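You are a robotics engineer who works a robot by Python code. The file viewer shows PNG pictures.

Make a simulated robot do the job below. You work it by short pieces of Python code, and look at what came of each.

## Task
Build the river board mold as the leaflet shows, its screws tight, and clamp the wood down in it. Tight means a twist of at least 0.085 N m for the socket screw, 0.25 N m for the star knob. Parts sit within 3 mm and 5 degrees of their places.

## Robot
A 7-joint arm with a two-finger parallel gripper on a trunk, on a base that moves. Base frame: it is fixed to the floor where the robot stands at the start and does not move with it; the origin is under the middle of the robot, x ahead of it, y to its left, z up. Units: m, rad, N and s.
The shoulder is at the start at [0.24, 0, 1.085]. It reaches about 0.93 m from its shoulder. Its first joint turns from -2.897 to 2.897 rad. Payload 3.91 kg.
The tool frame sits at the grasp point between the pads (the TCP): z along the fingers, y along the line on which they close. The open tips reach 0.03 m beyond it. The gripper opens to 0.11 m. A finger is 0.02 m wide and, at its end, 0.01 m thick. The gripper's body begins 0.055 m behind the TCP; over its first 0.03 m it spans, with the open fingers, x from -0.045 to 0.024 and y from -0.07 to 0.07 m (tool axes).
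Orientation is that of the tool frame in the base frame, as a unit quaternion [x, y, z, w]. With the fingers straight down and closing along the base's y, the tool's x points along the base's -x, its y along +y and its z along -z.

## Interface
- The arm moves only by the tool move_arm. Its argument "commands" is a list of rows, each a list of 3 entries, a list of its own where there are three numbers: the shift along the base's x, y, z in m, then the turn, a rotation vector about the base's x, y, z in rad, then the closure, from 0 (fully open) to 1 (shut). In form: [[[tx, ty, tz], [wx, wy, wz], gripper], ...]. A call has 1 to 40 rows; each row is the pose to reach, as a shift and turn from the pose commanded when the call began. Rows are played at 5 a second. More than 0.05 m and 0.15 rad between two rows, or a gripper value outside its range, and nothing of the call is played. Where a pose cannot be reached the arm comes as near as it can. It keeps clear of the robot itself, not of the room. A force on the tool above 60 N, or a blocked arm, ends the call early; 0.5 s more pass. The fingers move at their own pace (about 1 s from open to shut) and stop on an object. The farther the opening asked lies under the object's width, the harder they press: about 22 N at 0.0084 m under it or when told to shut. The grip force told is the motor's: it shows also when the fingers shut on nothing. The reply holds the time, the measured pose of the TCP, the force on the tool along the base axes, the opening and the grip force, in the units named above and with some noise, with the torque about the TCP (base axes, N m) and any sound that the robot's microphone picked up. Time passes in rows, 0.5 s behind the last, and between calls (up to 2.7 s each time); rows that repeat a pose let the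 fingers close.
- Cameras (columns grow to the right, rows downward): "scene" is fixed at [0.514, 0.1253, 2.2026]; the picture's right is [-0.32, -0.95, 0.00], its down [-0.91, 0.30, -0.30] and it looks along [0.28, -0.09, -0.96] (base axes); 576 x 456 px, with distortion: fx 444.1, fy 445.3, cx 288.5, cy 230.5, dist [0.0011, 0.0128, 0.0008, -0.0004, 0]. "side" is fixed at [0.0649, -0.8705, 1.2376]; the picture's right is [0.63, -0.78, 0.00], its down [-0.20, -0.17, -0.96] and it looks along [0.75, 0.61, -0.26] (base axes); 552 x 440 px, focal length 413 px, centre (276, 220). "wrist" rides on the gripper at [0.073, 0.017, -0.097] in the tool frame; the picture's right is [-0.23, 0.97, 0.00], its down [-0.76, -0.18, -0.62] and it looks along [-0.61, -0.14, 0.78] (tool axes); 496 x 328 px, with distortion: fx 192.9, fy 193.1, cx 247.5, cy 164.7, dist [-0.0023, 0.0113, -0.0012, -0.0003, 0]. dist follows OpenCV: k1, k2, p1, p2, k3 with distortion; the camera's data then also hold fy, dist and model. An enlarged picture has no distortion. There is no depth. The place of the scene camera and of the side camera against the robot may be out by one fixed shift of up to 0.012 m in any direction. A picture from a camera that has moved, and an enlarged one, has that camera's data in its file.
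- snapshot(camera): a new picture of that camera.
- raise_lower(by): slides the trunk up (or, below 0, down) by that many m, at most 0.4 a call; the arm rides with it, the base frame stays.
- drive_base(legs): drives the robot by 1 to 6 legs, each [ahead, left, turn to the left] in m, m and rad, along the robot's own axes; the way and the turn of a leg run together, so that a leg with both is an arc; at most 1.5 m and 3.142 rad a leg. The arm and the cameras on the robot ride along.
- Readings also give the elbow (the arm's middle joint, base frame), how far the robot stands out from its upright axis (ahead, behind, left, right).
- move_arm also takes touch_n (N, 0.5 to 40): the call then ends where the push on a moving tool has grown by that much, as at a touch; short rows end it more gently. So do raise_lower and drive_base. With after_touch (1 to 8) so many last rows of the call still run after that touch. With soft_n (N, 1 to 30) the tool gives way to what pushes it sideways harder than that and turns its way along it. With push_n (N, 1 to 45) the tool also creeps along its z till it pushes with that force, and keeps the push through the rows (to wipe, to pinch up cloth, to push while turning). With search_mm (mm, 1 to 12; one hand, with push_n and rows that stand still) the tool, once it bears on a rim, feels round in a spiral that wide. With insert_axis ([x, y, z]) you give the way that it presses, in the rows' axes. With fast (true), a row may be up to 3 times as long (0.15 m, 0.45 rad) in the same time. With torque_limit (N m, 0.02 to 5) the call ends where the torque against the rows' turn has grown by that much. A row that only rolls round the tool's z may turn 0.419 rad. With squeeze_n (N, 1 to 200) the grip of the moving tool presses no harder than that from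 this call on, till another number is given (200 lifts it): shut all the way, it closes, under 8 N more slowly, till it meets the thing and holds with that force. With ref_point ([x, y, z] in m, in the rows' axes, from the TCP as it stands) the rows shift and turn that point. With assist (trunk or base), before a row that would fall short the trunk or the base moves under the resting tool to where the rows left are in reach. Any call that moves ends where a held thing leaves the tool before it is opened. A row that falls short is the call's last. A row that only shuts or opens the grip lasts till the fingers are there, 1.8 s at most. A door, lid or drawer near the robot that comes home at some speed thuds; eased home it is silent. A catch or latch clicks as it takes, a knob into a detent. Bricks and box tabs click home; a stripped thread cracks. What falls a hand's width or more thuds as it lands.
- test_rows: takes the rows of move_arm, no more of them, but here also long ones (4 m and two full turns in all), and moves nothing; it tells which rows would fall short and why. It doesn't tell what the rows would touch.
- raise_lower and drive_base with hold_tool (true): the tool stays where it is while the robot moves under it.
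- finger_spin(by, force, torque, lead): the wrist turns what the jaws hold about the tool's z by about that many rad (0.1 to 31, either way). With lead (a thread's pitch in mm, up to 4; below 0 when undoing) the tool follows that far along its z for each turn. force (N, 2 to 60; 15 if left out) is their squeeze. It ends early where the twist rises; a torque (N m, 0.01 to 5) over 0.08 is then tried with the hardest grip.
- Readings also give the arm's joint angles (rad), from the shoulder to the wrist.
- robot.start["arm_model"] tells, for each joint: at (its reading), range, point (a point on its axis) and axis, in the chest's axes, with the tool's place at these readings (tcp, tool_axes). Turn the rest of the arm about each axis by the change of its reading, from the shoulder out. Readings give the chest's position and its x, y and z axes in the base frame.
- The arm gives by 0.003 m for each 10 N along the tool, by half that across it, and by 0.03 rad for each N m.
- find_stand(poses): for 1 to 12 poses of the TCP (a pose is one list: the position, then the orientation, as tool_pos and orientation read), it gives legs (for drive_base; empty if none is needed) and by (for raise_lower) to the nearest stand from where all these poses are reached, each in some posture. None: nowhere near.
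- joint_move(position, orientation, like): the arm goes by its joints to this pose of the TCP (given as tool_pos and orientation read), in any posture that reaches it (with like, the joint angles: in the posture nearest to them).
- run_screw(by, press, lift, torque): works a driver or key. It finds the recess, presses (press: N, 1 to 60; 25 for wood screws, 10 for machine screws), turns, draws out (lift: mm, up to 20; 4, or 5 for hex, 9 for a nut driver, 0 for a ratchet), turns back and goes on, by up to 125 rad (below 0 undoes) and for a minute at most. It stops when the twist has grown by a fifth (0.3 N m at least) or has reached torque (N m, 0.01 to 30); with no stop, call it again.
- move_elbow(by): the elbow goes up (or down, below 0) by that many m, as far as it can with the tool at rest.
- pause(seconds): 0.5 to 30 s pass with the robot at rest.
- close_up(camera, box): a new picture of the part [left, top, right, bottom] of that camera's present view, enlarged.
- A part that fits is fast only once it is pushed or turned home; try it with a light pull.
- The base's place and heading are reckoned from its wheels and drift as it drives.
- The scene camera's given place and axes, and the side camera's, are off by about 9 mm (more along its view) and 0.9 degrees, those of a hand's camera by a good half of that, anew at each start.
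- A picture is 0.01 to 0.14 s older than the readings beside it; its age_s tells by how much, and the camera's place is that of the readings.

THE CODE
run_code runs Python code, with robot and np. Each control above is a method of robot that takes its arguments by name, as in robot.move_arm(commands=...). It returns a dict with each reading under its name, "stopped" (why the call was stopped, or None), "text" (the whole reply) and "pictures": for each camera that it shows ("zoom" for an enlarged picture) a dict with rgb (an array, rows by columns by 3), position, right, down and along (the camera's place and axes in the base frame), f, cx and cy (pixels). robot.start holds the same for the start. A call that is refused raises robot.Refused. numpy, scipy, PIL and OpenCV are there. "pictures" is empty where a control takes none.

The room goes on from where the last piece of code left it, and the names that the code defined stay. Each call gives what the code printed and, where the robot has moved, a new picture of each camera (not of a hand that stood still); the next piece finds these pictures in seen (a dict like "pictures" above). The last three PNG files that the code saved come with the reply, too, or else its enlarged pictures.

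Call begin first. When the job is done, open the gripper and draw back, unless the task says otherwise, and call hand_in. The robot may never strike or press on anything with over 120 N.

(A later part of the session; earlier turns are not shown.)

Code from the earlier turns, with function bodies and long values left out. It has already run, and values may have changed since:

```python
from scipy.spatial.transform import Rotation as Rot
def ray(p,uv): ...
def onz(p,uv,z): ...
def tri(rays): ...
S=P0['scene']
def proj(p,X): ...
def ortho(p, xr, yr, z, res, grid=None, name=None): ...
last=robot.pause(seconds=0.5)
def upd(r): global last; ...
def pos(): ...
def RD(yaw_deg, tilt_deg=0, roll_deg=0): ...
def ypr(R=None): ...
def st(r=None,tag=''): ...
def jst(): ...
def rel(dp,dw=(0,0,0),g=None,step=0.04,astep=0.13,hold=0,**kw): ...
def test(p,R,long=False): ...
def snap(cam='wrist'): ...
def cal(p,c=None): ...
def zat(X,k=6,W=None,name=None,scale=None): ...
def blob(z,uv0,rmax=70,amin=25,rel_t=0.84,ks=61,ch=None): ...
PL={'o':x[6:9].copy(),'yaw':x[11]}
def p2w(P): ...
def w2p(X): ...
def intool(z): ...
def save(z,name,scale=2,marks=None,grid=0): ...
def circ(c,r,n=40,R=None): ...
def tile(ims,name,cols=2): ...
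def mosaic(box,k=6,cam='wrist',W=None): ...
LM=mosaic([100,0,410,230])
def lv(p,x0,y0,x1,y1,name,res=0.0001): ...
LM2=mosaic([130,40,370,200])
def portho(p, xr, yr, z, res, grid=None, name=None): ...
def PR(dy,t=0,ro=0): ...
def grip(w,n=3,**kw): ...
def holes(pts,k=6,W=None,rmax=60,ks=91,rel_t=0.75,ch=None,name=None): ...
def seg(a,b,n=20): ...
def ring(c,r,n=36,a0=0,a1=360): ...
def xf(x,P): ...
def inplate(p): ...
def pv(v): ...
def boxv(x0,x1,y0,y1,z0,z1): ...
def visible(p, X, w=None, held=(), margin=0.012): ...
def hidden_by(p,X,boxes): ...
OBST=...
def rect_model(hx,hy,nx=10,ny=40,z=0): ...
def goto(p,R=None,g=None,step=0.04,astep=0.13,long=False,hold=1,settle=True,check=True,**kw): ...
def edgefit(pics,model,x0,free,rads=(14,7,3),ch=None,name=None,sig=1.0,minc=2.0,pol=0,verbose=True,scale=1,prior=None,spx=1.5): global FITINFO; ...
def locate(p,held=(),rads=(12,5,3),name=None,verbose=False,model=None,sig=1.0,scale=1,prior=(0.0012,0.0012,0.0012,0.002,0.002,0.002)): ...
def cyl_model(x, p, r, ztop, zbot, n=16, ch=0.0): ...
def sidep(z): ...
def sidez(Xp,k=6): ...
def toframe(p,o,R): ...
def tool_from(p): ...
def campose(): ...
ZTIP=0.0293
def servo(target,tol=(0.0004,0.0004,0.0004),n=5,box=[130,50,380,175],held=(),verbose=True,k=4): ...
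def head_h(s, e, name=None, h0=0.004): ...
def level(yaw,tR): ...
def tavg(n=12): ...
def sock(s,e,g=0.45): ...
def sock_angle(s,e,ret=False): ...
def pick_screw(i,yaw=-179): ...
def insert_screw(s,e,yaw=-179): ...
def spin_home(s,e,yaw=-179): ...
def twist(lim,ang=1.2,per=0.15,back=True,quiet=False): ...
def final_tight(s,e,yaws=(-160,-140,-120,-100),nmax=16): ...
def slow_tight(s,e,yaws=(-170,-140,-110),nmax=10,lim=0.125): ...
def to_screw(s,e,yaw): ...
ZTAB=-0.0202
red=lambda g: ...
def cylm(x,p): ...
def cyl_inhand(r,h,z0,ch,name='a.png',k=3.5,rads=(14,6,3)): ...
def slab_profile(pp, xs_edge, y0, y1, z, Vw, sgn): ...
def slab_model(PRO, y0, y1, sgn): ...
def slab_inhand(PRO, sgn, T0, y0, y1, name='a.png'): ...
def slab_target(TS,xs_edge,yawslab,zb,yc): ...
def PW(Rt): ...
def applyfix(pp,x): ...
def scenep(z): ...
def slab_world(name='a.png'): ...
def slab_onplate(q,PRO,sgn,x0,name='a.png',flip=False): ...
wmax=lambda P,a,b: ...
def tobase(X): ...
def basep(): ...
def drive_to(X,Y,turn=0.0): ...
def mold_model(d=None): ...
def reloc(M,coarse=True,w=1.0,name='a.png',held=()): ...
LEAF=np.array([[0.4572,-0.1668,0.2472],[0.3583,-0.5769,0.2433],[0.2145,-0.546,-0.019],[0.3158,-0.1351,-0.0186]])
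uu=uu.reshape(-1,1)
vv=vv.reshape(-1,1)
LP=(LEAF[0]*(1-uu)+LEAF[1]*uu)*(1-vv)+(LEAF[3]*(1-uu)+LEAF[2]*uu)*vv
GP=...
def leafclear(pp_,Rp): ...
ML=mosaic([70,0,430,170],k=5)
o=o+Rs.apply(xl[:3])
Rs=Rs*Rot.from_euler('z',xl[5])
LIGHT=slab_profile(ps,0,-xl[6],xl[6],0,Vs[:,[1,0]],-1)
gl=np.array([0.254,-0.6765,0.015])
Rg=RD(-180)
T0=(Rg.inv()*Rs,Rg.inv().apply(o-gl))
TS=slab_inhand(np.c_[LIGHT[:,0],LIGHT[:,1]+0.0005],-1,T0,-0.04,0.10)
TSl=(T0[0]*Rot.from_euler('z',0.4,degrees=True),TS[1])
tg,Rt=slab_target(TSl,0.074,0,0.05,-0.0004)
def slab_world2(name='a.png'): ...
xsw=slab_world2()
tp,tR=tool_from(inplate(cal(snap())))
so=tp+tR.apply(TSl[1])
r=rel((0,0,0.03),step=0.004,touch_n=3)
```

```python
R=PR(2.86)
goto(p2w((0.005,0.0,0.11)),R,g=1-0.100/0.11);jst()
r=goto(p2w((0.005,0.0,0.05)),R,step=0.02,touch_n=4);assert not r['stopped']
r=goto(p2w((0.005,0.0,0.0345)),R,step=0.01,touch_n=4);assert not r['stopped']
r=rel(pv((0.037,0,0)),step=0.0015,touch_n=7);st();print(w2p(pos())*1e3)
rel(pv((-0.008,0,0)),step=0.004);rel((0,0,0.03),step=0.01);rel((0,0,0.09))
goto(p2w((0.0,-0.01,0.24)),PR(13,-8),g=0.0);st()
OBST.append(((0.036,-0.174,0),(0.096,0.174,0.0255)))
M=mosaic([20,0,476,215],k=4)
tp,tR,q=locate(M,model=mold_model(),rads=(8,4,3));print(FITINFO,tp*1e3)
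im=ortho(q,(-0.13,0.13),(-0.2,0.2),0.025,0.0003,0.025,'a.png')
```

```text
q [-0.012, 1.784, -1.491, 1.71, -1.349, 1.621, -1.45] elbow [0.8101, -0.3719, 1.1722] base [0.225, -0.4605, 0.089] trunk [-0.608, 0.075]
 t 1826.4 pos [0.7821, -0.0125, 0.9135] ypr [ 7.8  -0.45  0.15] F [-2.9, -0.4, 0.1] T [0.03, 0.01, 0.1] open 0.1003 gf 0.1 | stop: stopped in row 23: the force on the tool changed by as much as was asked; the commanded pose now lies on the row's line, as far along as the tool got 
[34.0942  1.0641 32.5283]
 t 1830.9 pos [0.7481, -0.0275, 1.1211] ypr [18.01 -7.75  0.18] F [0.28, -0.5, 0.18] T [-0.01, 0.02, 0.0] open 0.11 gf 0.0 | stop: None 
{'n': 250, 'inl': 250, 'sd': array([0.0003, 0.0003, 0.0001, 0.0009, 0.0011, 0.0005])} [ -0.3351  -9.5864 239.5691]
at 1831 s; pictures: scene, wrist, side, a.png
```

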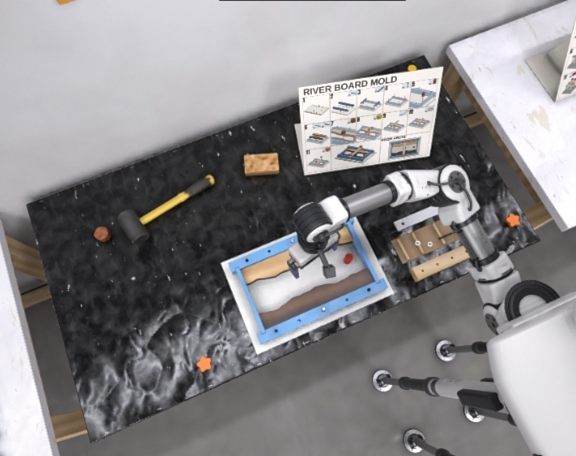

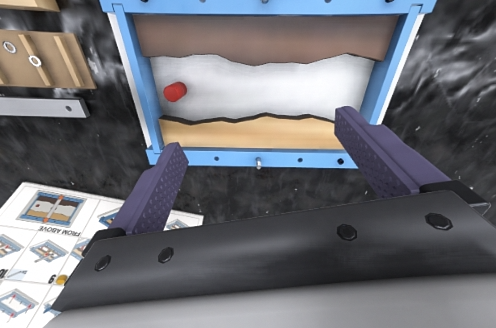

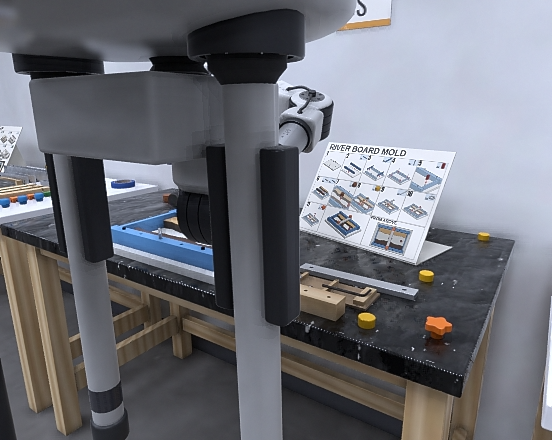

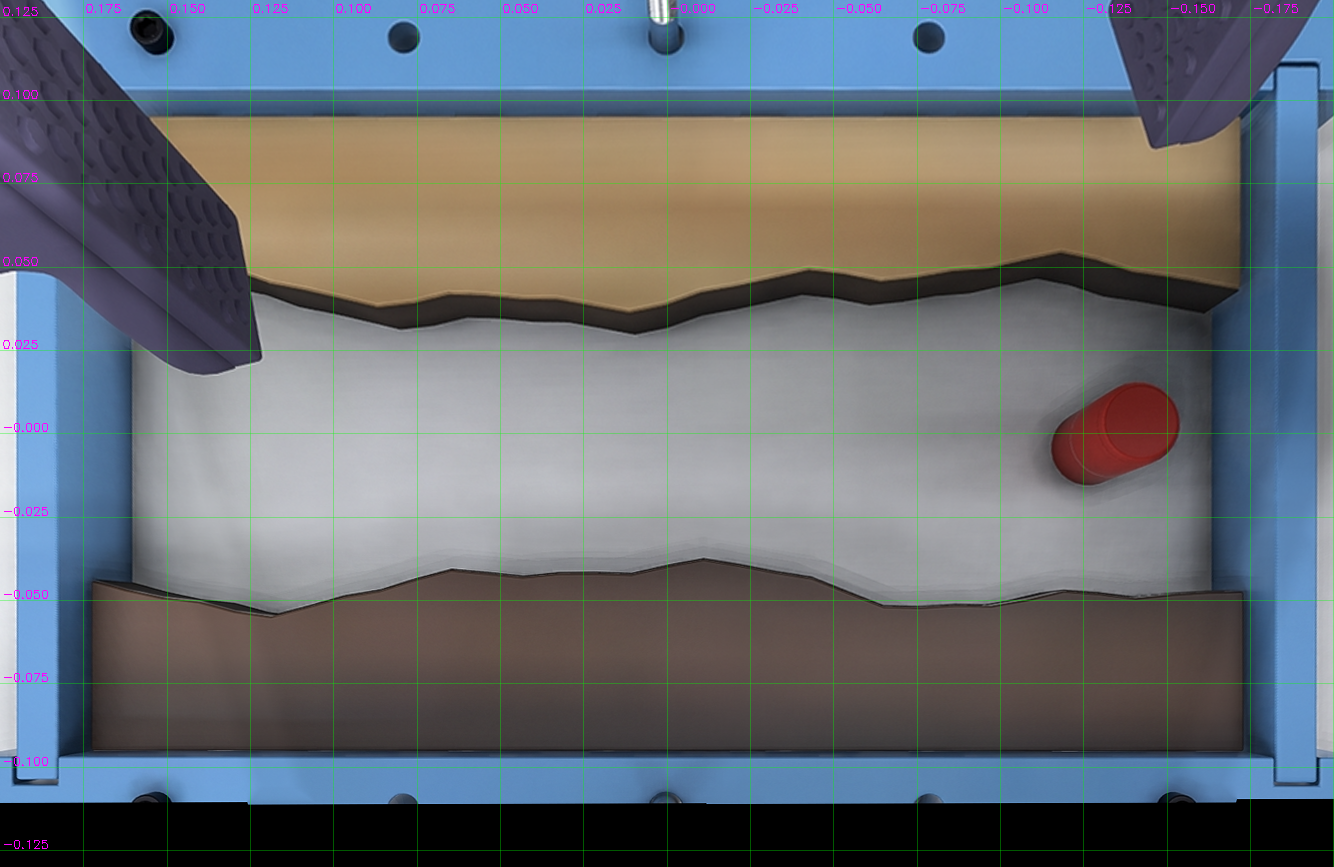

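```python
pp=inplate(ML);Sp=scenep(S)
W0=inplate(cal(robot.start['pictures']['wrist']))
uvn=(np.array([96,203])-(70,0)+0.5)*5-0.5
print('neighbour corner',tri([ray(pp,uvn),ray(Sp,(557,226))]))
print('neighbour corner on bench level',onz(Sp,(557,226),ZTAB),onz(Sp,(447,46),ZTAB),'their leaflet foot',onz(Sp,(527,57),ZTAB),onz(Sp,(560,100),ZTAB))
BK=np.array([LEAF[0],LEAF[1],[0.422,-0.592,-0.02],[0.522,-0.183,-0.02]])
LP=np.r_[LP,(BK[0]*(1-uu)+BK[1]*uu)*(1-vv)+(BK[3]*(1-uu)+BK[2]*uu)*vv]
def tilt_grasp(c,az,tilt=45):
    R=RD(az-180,-tilt);d=R.apply([0,0,1]);h=np.array([np.cos(np.radians(az)),np.sin(np.radians(az)),0])
    tip=np.array([c[0],c[1],ZTAB+0.0025+0.010*np.sin(np.radians(tilt))])+h*0.008
    return tip-d*ZTIP,R
for az in (15,20,25,30):
    for tl in (40,45):
        g,R=tilt_grasp((0.535,-0.645),az,tl);wr=g-R.apply([0,0,0.205])
        print(az,tl,g,leafclear(g,R),'lowest',(R.apply(GP[:8])+g)[:,2].min().round(3),'wrist dist',np.linalg.norm(wr-(-0.298,-0.70,0.2)).round(3))
```

```text
neighbour corner (array([-0.1594, -0.8089, -0.0126]), [0.014510412133541465, 0.014510412133541465])
neighbour corner on bench level [-0.1586 -0.7966 -0.0202] [ 0.579  -0.8184 -0.0202] their leaflet foot [ 0.4231 -1.058  -0.0202] [ 0.2256 -1.0655 -0.0202]
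15 40 [ 0.5245 -0.6478  0.0112] (0.022, 0.099) lowest 0.024 wrist dist 0.696
15 45 [ 0.5227 -0.6483  0.0101] (0.024, 0.095) lowest 0.017 wrist dist 0.682
20 40 [ 0.5248 -0.6487  0.0112] (0.029, 0.107) lowest 0.024 wrist dist 0.7
20 45 [ 0.523  -0.6493  0.0101] (0.026, 0.105) lowest 0.017 wrist dist 0.686
25 40 [ 0.5252 -0.6496  0.0112] (0.033, 0.115) lowest 0.024 wrist dist 0.704
25 45 [ 0.5235 -0.6504  0.0101] (0.031, 0.114) lowest 0.017 wrist dist 0.692
30 40 [ 0.5256 -0.6504  0.0112] (0.04, 0.124) lowest 0.024 wrist dist 0.71
30 45 [ 0.524  -0.6514  0.0101] (0.039, 0.123) lowest 0.017 wrist dist 0.698
at 1831 s; pictures: none, as the robot has not moved
```

```python
import inspect
lv(LM2,350,405,890,700,'a.png')
lv(LM,960,740,1340,990,'b.png',0.000075)
```

```text
at 1831 s; pictures: a.png, b.png
```

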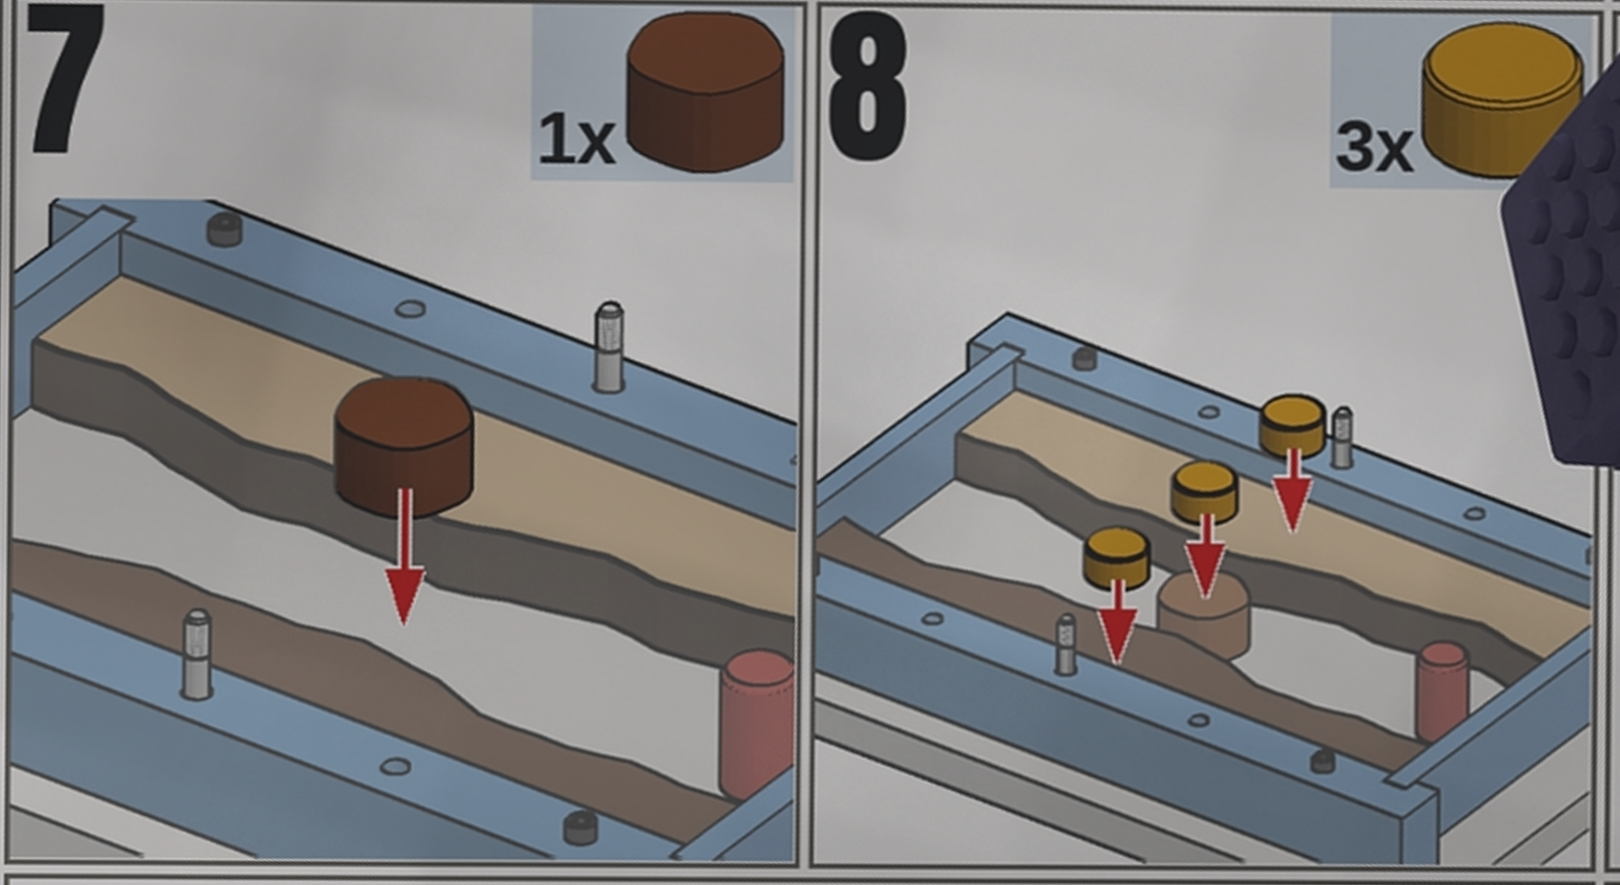

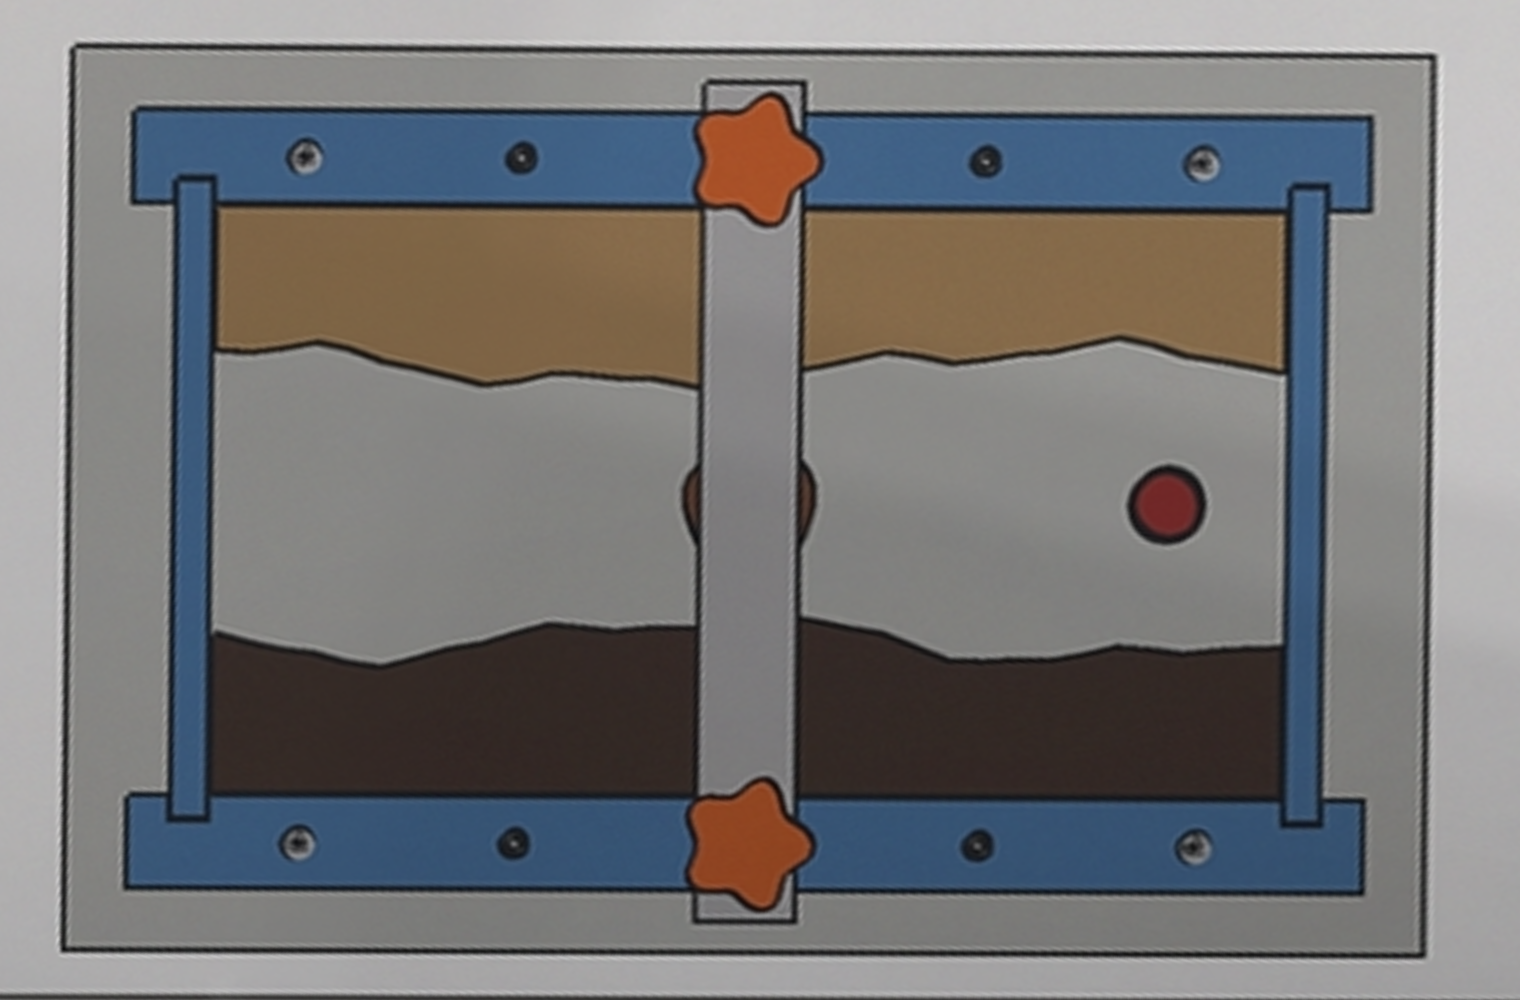

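```python
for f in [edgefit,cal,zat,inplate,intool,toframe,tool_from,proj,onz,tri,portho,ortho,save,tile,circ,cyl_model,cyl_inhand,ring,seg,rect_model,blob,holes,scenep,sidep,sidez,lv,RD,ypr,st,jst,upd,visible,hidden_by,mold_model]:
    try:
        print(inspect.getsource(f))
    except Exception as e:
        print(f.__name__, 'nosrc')
print(OBST)
M=mosaic([100,0,576,330],k=3,cam='scene');save(M['rgb'],'a.png')
```

```text
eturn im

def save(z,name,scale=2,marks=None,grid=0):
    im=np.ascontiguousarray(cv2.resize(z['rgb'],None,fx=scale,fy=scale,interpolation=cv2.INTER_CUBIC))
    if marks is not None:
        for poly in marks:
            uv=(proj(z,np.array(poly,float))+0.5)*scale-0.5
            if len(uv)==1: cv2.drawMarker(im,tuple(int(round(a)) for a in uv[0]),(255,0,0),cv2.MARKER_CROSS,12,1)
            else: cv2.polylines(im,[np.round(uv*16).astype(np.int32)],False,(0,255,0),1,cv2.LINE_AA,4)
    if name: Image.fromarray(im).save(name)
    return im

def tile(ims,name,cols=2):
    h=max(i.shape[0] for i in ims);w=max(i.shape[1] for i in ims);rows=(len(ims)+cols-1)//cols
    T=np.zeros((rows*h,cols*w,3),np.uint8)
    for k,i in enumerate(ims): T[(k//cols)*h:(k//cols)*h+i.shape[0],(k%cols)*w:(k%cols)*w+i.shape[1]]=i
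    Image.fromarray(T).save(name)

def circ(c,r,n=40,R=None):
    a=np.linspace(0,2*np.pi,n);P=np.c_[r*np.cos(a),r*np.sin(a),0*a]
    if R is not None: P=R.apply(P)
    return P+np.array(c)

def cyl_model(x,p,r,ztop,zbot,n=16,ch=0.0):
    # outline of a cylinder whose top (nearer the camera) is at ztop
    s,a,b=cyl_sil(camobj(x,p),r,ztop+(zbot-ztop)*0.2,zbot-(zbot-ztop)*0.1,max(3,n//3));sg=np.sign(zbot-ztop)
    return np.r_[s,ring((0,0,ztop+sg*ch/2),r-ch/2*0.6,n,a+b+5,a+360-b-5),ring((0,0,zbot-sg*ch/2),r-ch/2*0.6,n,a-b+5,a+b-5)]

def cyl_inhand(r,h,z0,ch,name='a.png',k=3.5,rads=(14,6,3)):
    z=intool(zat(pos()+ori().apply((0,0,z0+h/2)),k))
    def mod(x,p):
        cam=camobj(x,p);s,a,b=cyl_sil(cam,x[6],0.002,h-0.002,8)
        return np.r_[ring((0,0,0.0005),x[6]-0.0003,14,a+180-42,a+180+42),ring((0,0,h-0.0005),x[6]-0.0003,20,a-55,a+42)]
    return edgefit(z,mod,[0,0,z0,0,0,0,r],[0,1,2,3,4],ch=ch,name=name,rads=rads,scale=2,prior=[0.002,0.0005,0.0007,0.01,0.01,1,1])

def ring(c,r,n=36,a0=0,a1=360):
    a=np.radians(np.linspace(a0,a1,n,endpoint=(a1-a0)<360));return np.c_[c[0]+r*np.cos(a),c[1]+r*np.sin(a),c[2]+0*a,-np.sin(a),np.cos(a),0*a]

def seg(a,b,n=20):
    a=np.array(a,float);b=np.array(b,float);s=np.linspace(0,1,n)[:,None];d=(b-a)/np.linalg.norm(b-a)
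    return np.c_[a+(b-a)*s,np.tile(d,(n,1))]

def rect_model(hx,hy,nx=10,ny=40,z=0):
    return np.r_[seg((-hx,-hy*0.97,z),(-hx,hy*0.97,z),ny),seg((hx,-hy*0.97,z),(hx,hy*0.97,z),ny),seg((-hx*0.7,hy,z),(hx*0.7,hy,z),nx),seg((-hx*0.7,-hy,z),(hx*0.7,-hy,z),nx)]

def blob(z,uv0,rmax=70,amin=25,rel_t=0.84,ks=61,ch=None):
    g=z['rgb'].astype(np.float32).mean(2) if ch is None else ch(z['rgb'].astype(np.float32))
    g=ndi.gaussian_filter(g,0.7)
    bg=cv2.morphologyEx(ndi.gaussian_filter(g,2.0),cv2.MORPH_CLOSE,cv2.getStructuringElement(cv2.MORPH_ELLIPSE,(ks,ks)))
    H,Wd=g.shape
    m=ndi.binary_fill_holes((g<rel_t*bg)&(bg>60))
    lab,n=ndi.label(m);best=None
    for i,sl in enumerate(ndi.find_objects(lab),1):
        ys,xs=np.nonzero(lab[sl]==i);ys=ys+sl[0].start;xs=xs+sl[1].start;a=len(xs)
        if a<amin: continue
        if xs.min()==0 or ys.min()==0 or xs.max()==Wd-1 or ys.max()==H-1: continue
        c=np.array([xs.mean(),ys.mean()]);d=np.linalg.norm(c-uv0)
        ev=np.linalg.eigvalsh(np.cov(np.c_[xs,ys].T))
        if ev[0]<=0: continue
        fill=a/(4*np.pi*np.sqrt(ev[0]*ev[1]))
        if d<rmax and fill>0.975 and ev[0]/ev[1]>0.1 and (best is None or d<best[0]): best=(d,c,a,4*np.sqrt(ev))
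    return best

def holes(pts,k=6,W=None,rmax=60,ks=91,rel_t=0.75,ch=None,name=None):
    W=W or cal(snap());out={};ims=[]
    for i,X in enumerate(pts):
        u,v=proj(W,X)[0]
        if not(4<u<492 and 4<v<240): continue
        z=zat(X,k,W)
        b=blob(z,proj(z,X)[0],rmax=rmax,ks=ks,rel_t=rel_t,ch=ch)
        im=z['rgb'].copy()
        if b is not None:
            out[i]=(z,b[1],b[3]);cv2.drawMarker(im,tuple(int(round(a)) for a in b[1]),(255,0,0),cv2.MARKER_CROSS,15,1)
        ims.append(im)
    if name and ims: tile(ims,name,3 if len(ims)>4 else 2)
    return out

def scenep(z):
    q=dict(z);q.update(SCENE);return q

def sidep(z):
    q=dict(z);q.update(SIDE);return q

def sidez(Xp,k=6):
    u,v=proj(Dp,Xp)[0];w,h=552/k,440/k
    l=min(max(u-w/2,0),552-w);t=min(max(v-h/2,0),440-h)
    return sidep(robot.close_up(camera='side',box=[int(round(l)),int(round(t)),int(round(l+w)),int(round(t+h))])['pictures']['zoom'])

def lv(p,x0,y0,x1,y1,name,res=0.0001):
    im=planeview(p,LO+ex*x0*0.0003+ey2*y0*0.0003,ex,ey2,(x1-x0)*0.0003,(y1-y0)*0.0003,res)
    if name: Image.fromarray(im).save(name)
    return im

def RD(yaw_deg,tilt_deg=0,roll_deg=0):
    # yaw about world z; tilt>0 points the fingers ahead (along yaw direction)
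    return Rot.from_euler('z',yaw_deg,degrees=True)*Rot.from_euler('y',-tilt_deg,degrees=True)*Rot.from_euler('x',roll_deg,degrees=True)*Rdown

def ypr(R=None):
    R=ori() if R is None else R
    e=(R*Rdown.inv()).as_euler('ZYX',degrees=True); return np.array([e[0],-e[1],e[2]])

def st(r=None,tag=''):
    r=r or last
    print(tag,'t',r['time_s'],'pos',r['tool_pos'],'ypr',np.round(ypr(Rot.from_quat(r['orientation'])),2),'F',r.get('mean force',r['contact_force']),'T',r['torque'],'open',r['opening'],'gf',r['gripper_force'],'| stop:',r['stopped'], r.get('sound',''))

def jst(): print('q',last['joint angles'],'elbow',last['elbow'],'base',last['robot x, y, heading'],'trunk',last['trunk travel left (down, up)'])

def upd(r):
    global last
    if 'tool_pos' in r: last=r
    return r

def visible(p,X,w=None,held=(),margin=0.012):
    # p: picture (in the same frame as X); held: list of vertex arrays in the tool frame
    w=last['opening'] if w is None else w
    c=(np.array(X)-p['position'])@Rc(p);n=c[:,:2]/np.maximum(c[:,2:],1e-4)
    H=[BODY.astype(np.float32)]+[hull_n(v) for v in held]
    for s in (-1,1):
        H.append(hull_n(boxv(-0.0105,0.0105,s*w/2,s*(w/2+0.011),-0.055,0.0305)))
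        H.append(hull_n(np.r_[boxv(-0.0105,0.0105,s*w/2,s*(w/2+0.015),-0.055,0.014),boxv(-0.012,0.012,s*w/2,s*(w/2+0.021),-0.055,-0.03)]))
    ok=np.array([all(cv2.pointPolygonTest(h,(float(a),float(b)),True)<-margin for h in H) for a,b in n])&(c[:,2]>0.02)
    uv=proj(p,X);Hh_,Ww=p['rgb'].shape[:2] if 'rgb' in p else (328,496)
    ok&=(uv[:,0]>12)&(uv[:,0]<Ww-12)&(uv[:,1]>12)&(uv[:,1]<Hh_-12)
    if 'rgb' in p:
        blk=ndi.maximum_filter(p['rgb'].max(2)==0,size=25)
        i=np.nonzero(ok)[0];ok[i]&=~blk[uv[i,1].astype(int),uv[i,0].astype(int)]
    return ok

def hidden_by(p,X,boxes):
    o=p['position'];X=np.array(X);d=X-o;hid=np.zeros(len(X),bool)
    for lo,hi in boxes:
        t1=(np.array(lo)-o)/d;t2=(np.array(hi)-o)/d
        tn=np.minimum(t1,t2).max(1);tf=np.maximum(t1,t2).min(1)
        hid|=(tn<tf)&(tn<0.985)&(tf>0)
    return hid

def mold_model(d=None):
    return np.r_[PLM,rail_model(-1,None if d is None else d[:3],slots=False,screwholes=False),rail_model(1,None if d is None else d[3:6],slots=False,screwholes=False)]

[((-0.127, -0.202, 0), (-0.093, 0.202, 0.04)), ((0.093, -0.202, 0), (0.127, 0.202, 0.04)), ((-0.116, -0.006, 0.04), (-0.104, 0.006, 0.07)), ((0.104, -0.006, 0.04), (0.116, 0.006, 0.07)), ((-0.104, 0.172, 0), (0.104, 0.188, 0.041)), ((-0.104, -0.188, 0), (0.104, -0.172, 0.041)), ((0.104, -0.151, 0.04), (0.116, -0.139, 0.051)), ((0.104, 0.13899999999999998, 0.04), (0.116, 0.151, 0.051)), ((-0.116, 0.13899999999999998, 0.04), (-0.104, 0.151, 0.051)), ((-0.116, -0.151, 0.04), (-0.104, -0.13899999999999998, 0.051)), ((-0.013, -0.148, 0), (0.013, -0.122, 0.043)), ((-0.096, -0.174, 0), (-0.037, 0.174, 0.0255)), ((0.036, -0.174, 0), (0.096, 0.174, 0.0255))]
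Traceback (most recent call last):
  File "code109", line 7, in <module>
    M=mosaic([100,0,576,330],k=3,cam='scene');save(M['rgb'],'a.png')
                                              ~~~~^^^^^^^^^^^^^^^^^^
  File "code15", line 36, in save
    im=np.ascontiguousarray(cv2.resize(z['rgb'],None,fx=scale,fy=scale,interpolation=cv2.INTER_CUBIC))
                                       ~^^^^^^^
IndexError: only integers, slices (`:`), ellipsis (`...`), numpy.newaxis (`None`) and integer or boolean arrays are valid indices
at 1831 s; pictures: 3309_zoom.png, 3310_zoom.png, 3311_zoom.png
```

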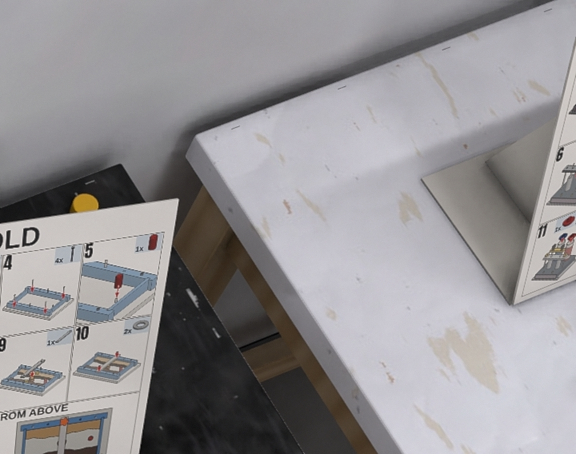

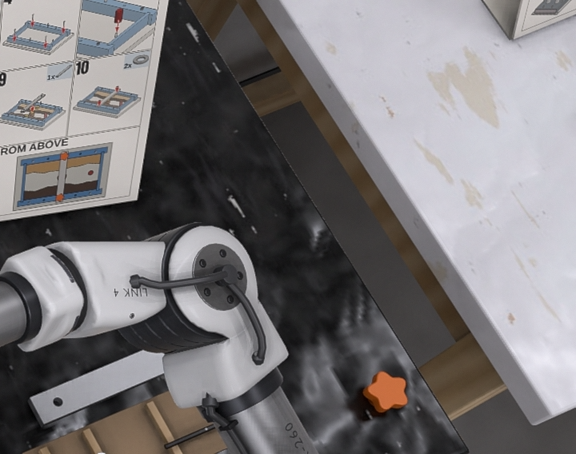

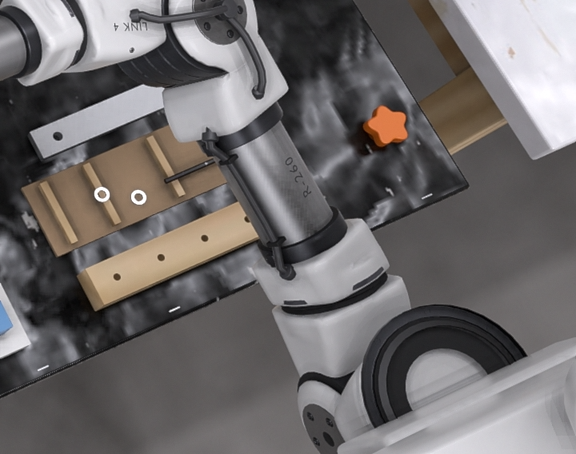

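```python
save(M,'a.png',scale=1)
st();jst();print(basep())
```

```text
 t 1830.9 pos [0.7481, -0.0275, 1.1211] ypr [18.01 -7.75  0.18] F [0.28, -0.5, 0.18] T [-0.01, 0.02, 0.0] open 0.11 gf 0.0 | stop: None 
q [-0.044, 1.899, -1.309, 1.503, -1.108, 1.859, -1.698] elbow [0.7937, -0.3636, 1.2177] base [0.225, -0.4605, 0.089] trunk [-0.607, 0.075]
(array([-0.5583, -0.399 ]), np.float64(0.005718228572313022))
at 1831 s; pictures: a.png
```

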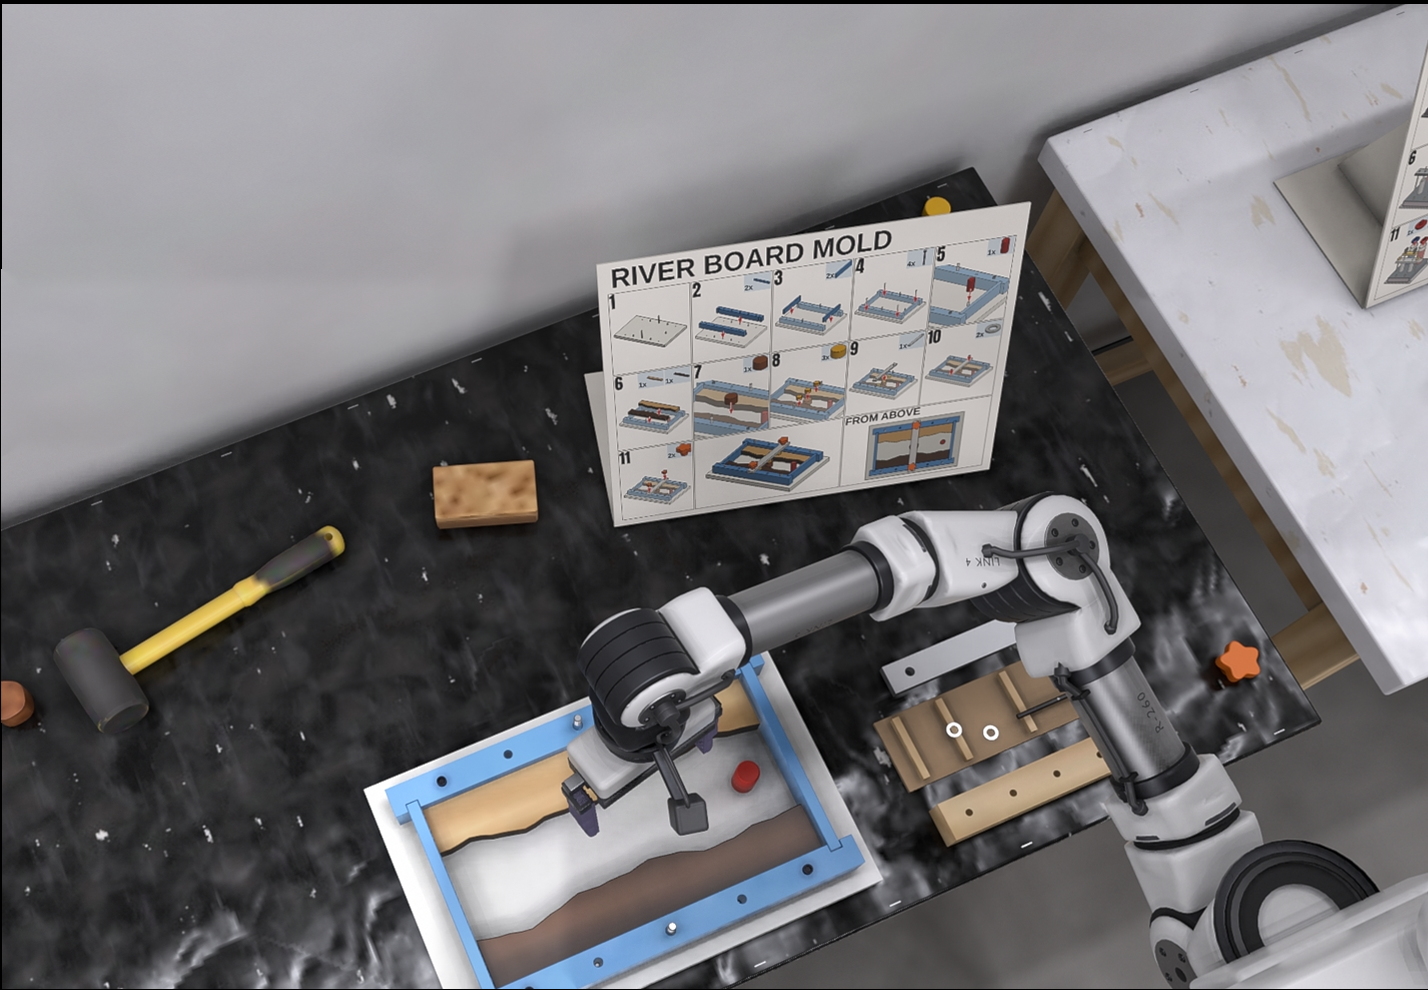

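```python
print(last['text'])
goto(p2w((-0.04,0.0,0.26)),PR(13,-8))
r=drive_to(-0.540,-0.70)
st();jst();print(w2p(pos()),w2p(last['elbow']))
```

```text
time_s: 1830.9
tool_pos: [0.7481, -0.0275, 1.1211]
orientation: [-0.156, 0.985, -0.009, -0.067]
contact_force: [-0.5, -0.1, -0.6]
mean force: [0.28, -0.5, 0.18]
torque: [-0.01, 0.02, 0.0]
opening: 0.11
gripper_force: 0.0
joint angles: [-0.044, 1.899, -1.309, 1.503, -1.108, 1.859, -1.698]
elbow: [0.7937, -0.3636, 1.2177]
trunk travel left (down, up): [-0.607, 0.075]
robot x, y, heading: [0.225, -0.4605, 0.089]
stands out: [0.659, 0.34, 0.461, 0.34]
chest position: [0.3632, -0.4495, 1.0924]
chest axes: [[0.9965, 0.0839, 0.0], [-0.0839, 0.9965, 0.0], [0.0, 0.0, 1.0]]
[[0, -0.3010594080577444, 0], [0.016620829466965158, 0, 0]] None
base in plate frame (array([-0.5411, -0.7054]), np.float64(0.004718228572313021))
 t 1836.8 pos [0.7515, -0.3169, 1.1421] ypr [17.78 -8.47  0.05] F [-0.12, -0.18, 0.17] T [0.02, 0.02, -0.02] open 0.11 gf 0.1 | stop: None 
q [-0.091, 1.936, -1.283, 1.52, -1.052, 1.866, -1.6] elbow [0.8273, -0.6483, 1.2313] base [0.2677, -0.7644, 0.088] trunk [-0.607, 0.075]
[-0.0217 -0.2997  0.2611] [ 0.0262 -0.6363  0.3503]
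at 1837 s; pictures: scene, wrist, side
```

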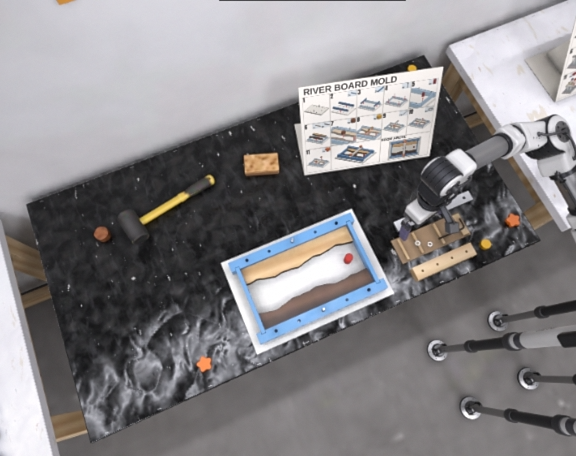

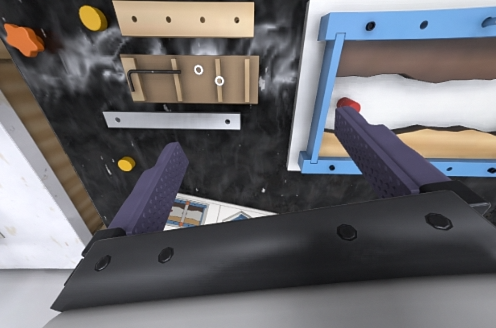

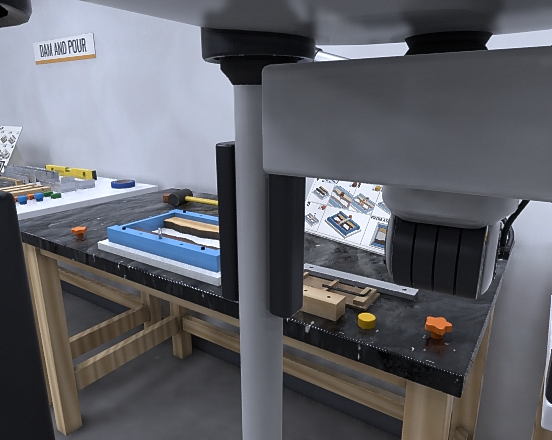

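```python
goto(p2w((-0.03,-0.13,0.24)),PR(0,-8))
M=mosaic([40,0,490,215],k=4)
x=reloc(M)
st();jst()
c3=np.array([0.535,-0.645])
for az in (15,20,25,30):
    for tl in (45,50):
        p,R=tilt_grasp(c3,az,tl)
        b,h=basep();sh=np.array([b[0]+0.24,b[1],0.205]);wr=p-R.apply([0,0,0.205])
        print(az,tl,p,leafclear(p,R),round(np.linalg.norm(wr-sh),3),wr)
```

```text
fit n 237 inl 237 med 0.24 t mm [ 1.93 -3.52 -1.82] rot deg [ 0.01  0.11 -0.33] extra [] sd [0.07 0.08 0.15 0.78 1.33 0.46]
PL {'o': array([ 0.7504, -0.0197,  0.881 ]), 'yaw': np.float64(0.07760189488623742)} (array([-0.539, -0.705]), np.float64(0.010398105113762574))
 t 1838.8 pos [0.7289, -0.1495, 1.1195] ypr [ 4.72 -7.91  0.1 ] F [-0.25, 0.13, 0.45] T [0.01, 0.0, 0.0] open 0.11 gf 0.0 | stop: None 
q [-0.625, 1.918, -1.499, 0.86, -1.203, 1.847, -1.567] elbow [0.736, -0.4933, 1.2185] base [0.2677, -0.7644, 0.088] trunk [-0.607, 0.075]
15 45 [ 0.5227 -0.6483  0.0101] (0.024, 0.095) 0.684 [ 0.3827 -0.6858  0.155 ]
15 50 [ 0.521  -0.6487  0.0088] (0.021, 0.093) 0.672 [ 0.3694 -0.6894  0.1406]
20 45 [ 0.523  -0.6493  0.0101] (0.026, 0.105) 0.688 [ 0.3868 -0.6989  0.155 ]
20 50 [ 0.5214 -0.6499  0.0088] (0.024, 0.104) 0.676 [ 0.3739 -0.7037  0.1406]
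25 45 [ 0.5235 -0.6504  0.0101] (0.031, 0.114) 0.693 [ 0.3921 -0.7116  0.155 ]
25 50 [ 0.5219 -0.6511  0.0088] (0.03, 0.114) 0.682 [ 0.3796 -0.7175  0.1406]
30 45 [ 0.524  -0.6514  0.0101] (0.039, 0.123) 0.699 [ 0.3984 -0.7238  0.155 ]
30 50 [ 0.5225 -0.6522  0.0088] (0.038, 0.124) 0.689 [ 0.3865 -0.7307  0.1406]
at 1839 s; pictures: scene, wrist, side, a.png
```

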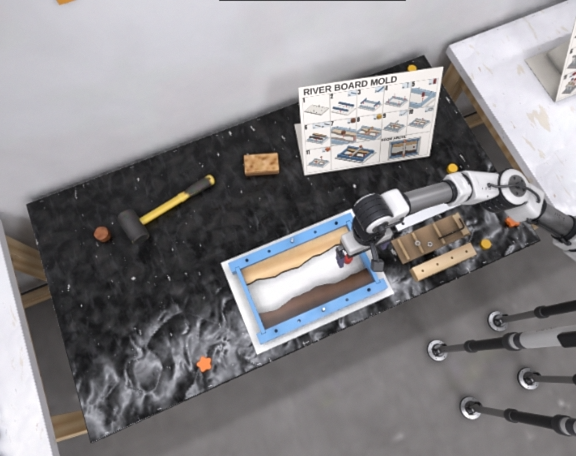

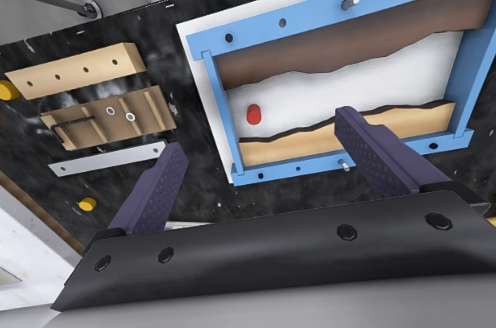

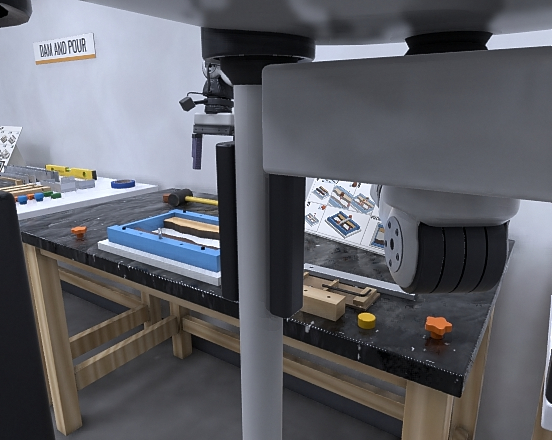

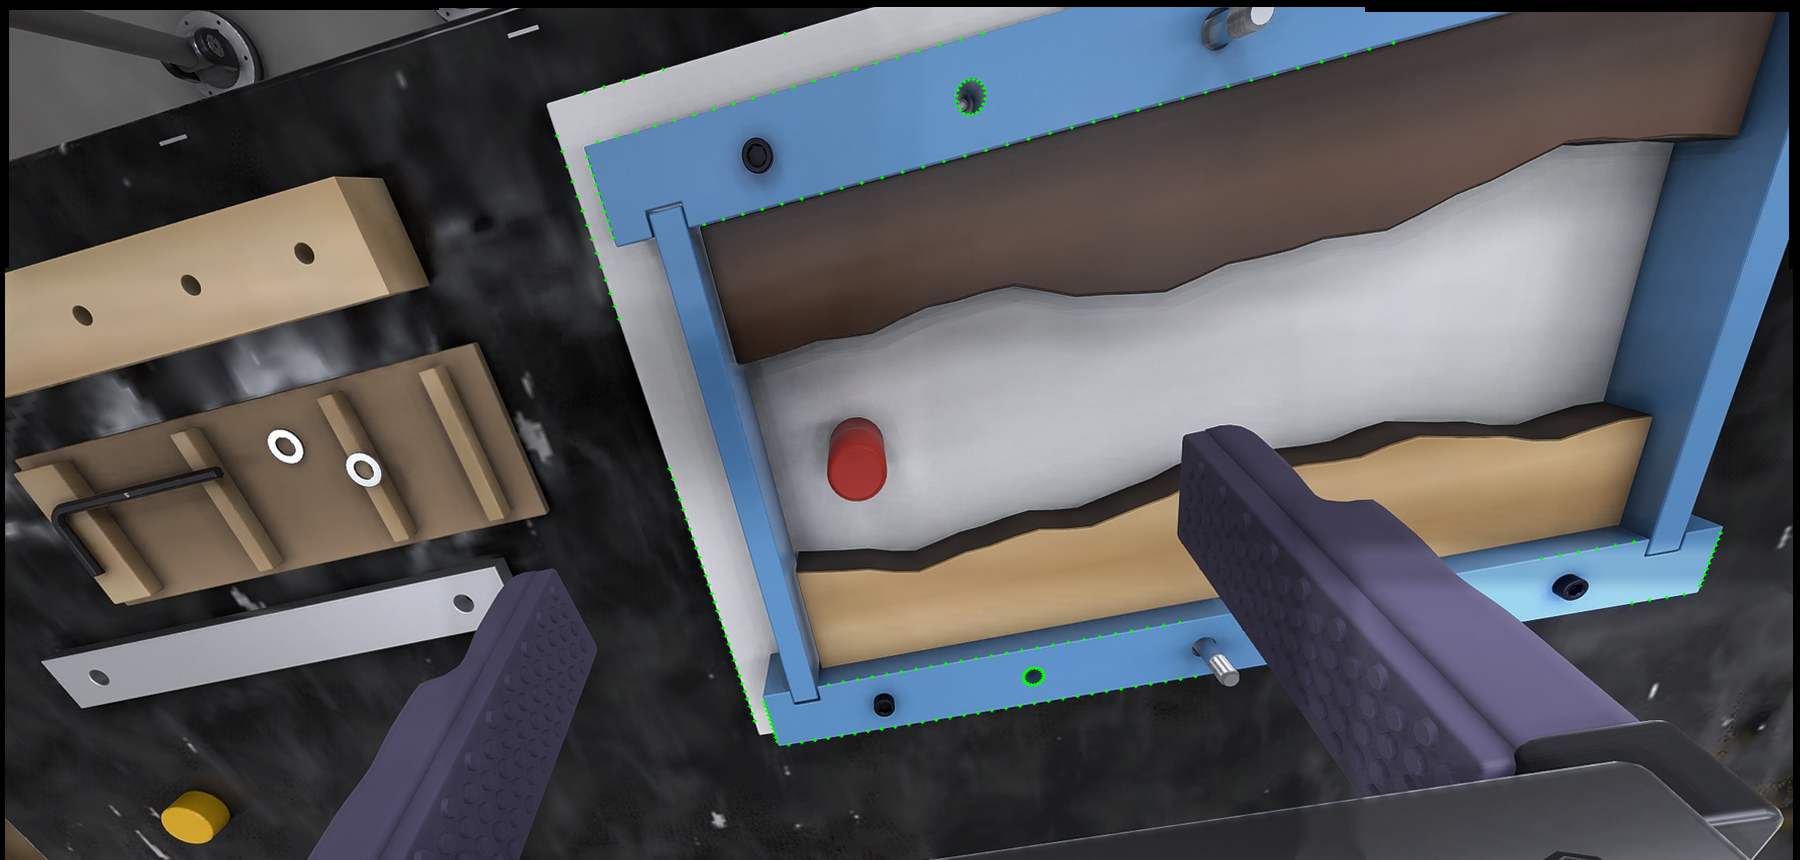

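```python
Rw=lambda Rp: Rot.from_euler('z',PL['yaw'])*Rp
grip(0.05)
goto(p2w((0.05,-0.45,0.22)),PR(-70,0));jst();print(w2p(last['elbow']))
goto(p2w((0.16,-0.70,0.20)),PR(-150,-20));jst();print(w2p(last['elbow']))
p,R=tilt_grasp(c3,30,45)
pv_=np.array([0.33,-0.76,0.14]);print(leafclear(pv_,R),test(p2w(pv_),Rw(R))['text'])
```

```text
q [0.44, 2.004, -1.292, 1.88, -1.072, 1.681, -0.379] elbow [0.8209, -0.8199, 1.251] base [0.2677, -0.7645, 0.088] trunk [-0.607, 0.075]
[ 0.0082 -0.8032  0.37  ]
q [1.169, 1.829, -1.22, 2.025, -1.323, 1.443, 0.422] elbow [0.699, -1.029, 1.195] base [0.2677, -0.7644, 0.088] trunk [-0.607, 0.075]
[-0.1295 -1.0022  0.314 ]
(0.121, 0.254) every row is in reach
at 1847 s; pictures: scene, wrist, side
```

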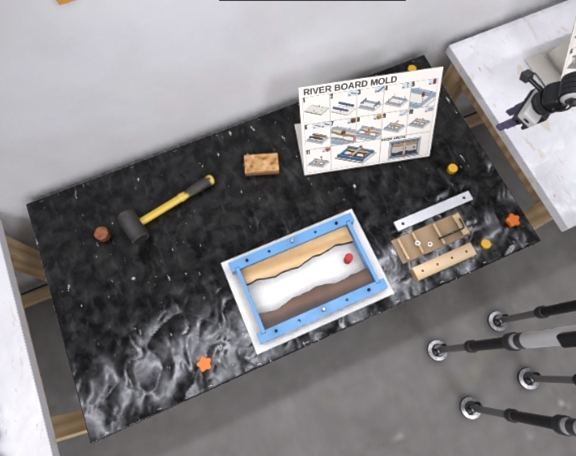

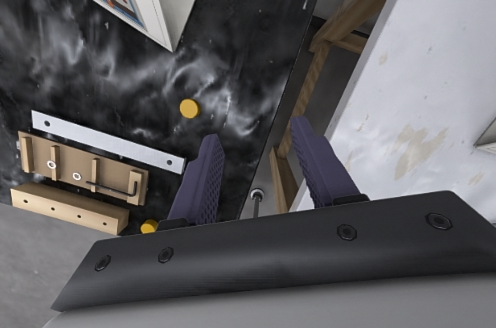

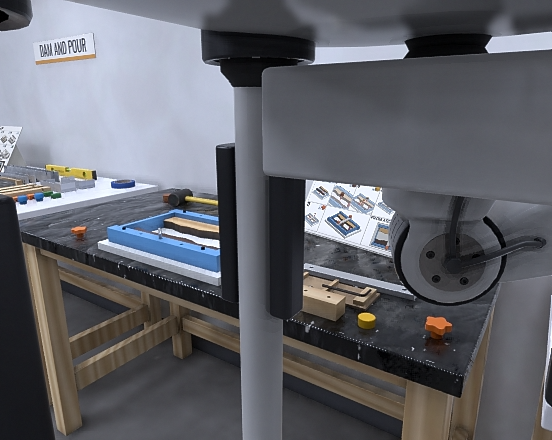

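```python
Sm=scenep(snap('scene'))
for uv in [(100+1367/3,305/3),(100+1275/3,183/3)]: print(onz(Sm,uv,ZTAB))
goto(p2w(pv_),Rw(R),step=0.025,astep=0.08);jst();print(w2p(last['elbow']));st()
V1=mosaic([100,0,400,200],k=3);save(inplate(V1),'a.png',scale=1,marks=[circ((c3[0],c3[1],ZTAB+0.018),0.015),LEAF])
```

```text
[ 0.2259 -1.0481 -0.0202]
[ 0.4114 -1.0422 -0.0202]
q [1.107, 1.534, -1.354, 1.703, -1.644, 1.005, 0.091] elbow [0.7247, -1.0265, 1.086] base [0.2677, -0.7644, 0.088] trunk [-0.607, 0.075]
[-0.1037 -1.0017  0.205 ]
 t 1849.3 pos [1.1398, -0.7525, 1.019] ypr [-145.81  -45.34   -0.22] F [0.23, 0.19, 0.17] T [-0.01, 0.01, 0.0] open 0.0505 gf 0.0 | stop: None
at 1849 s; pictures: scene, wrist, side, a.png
```

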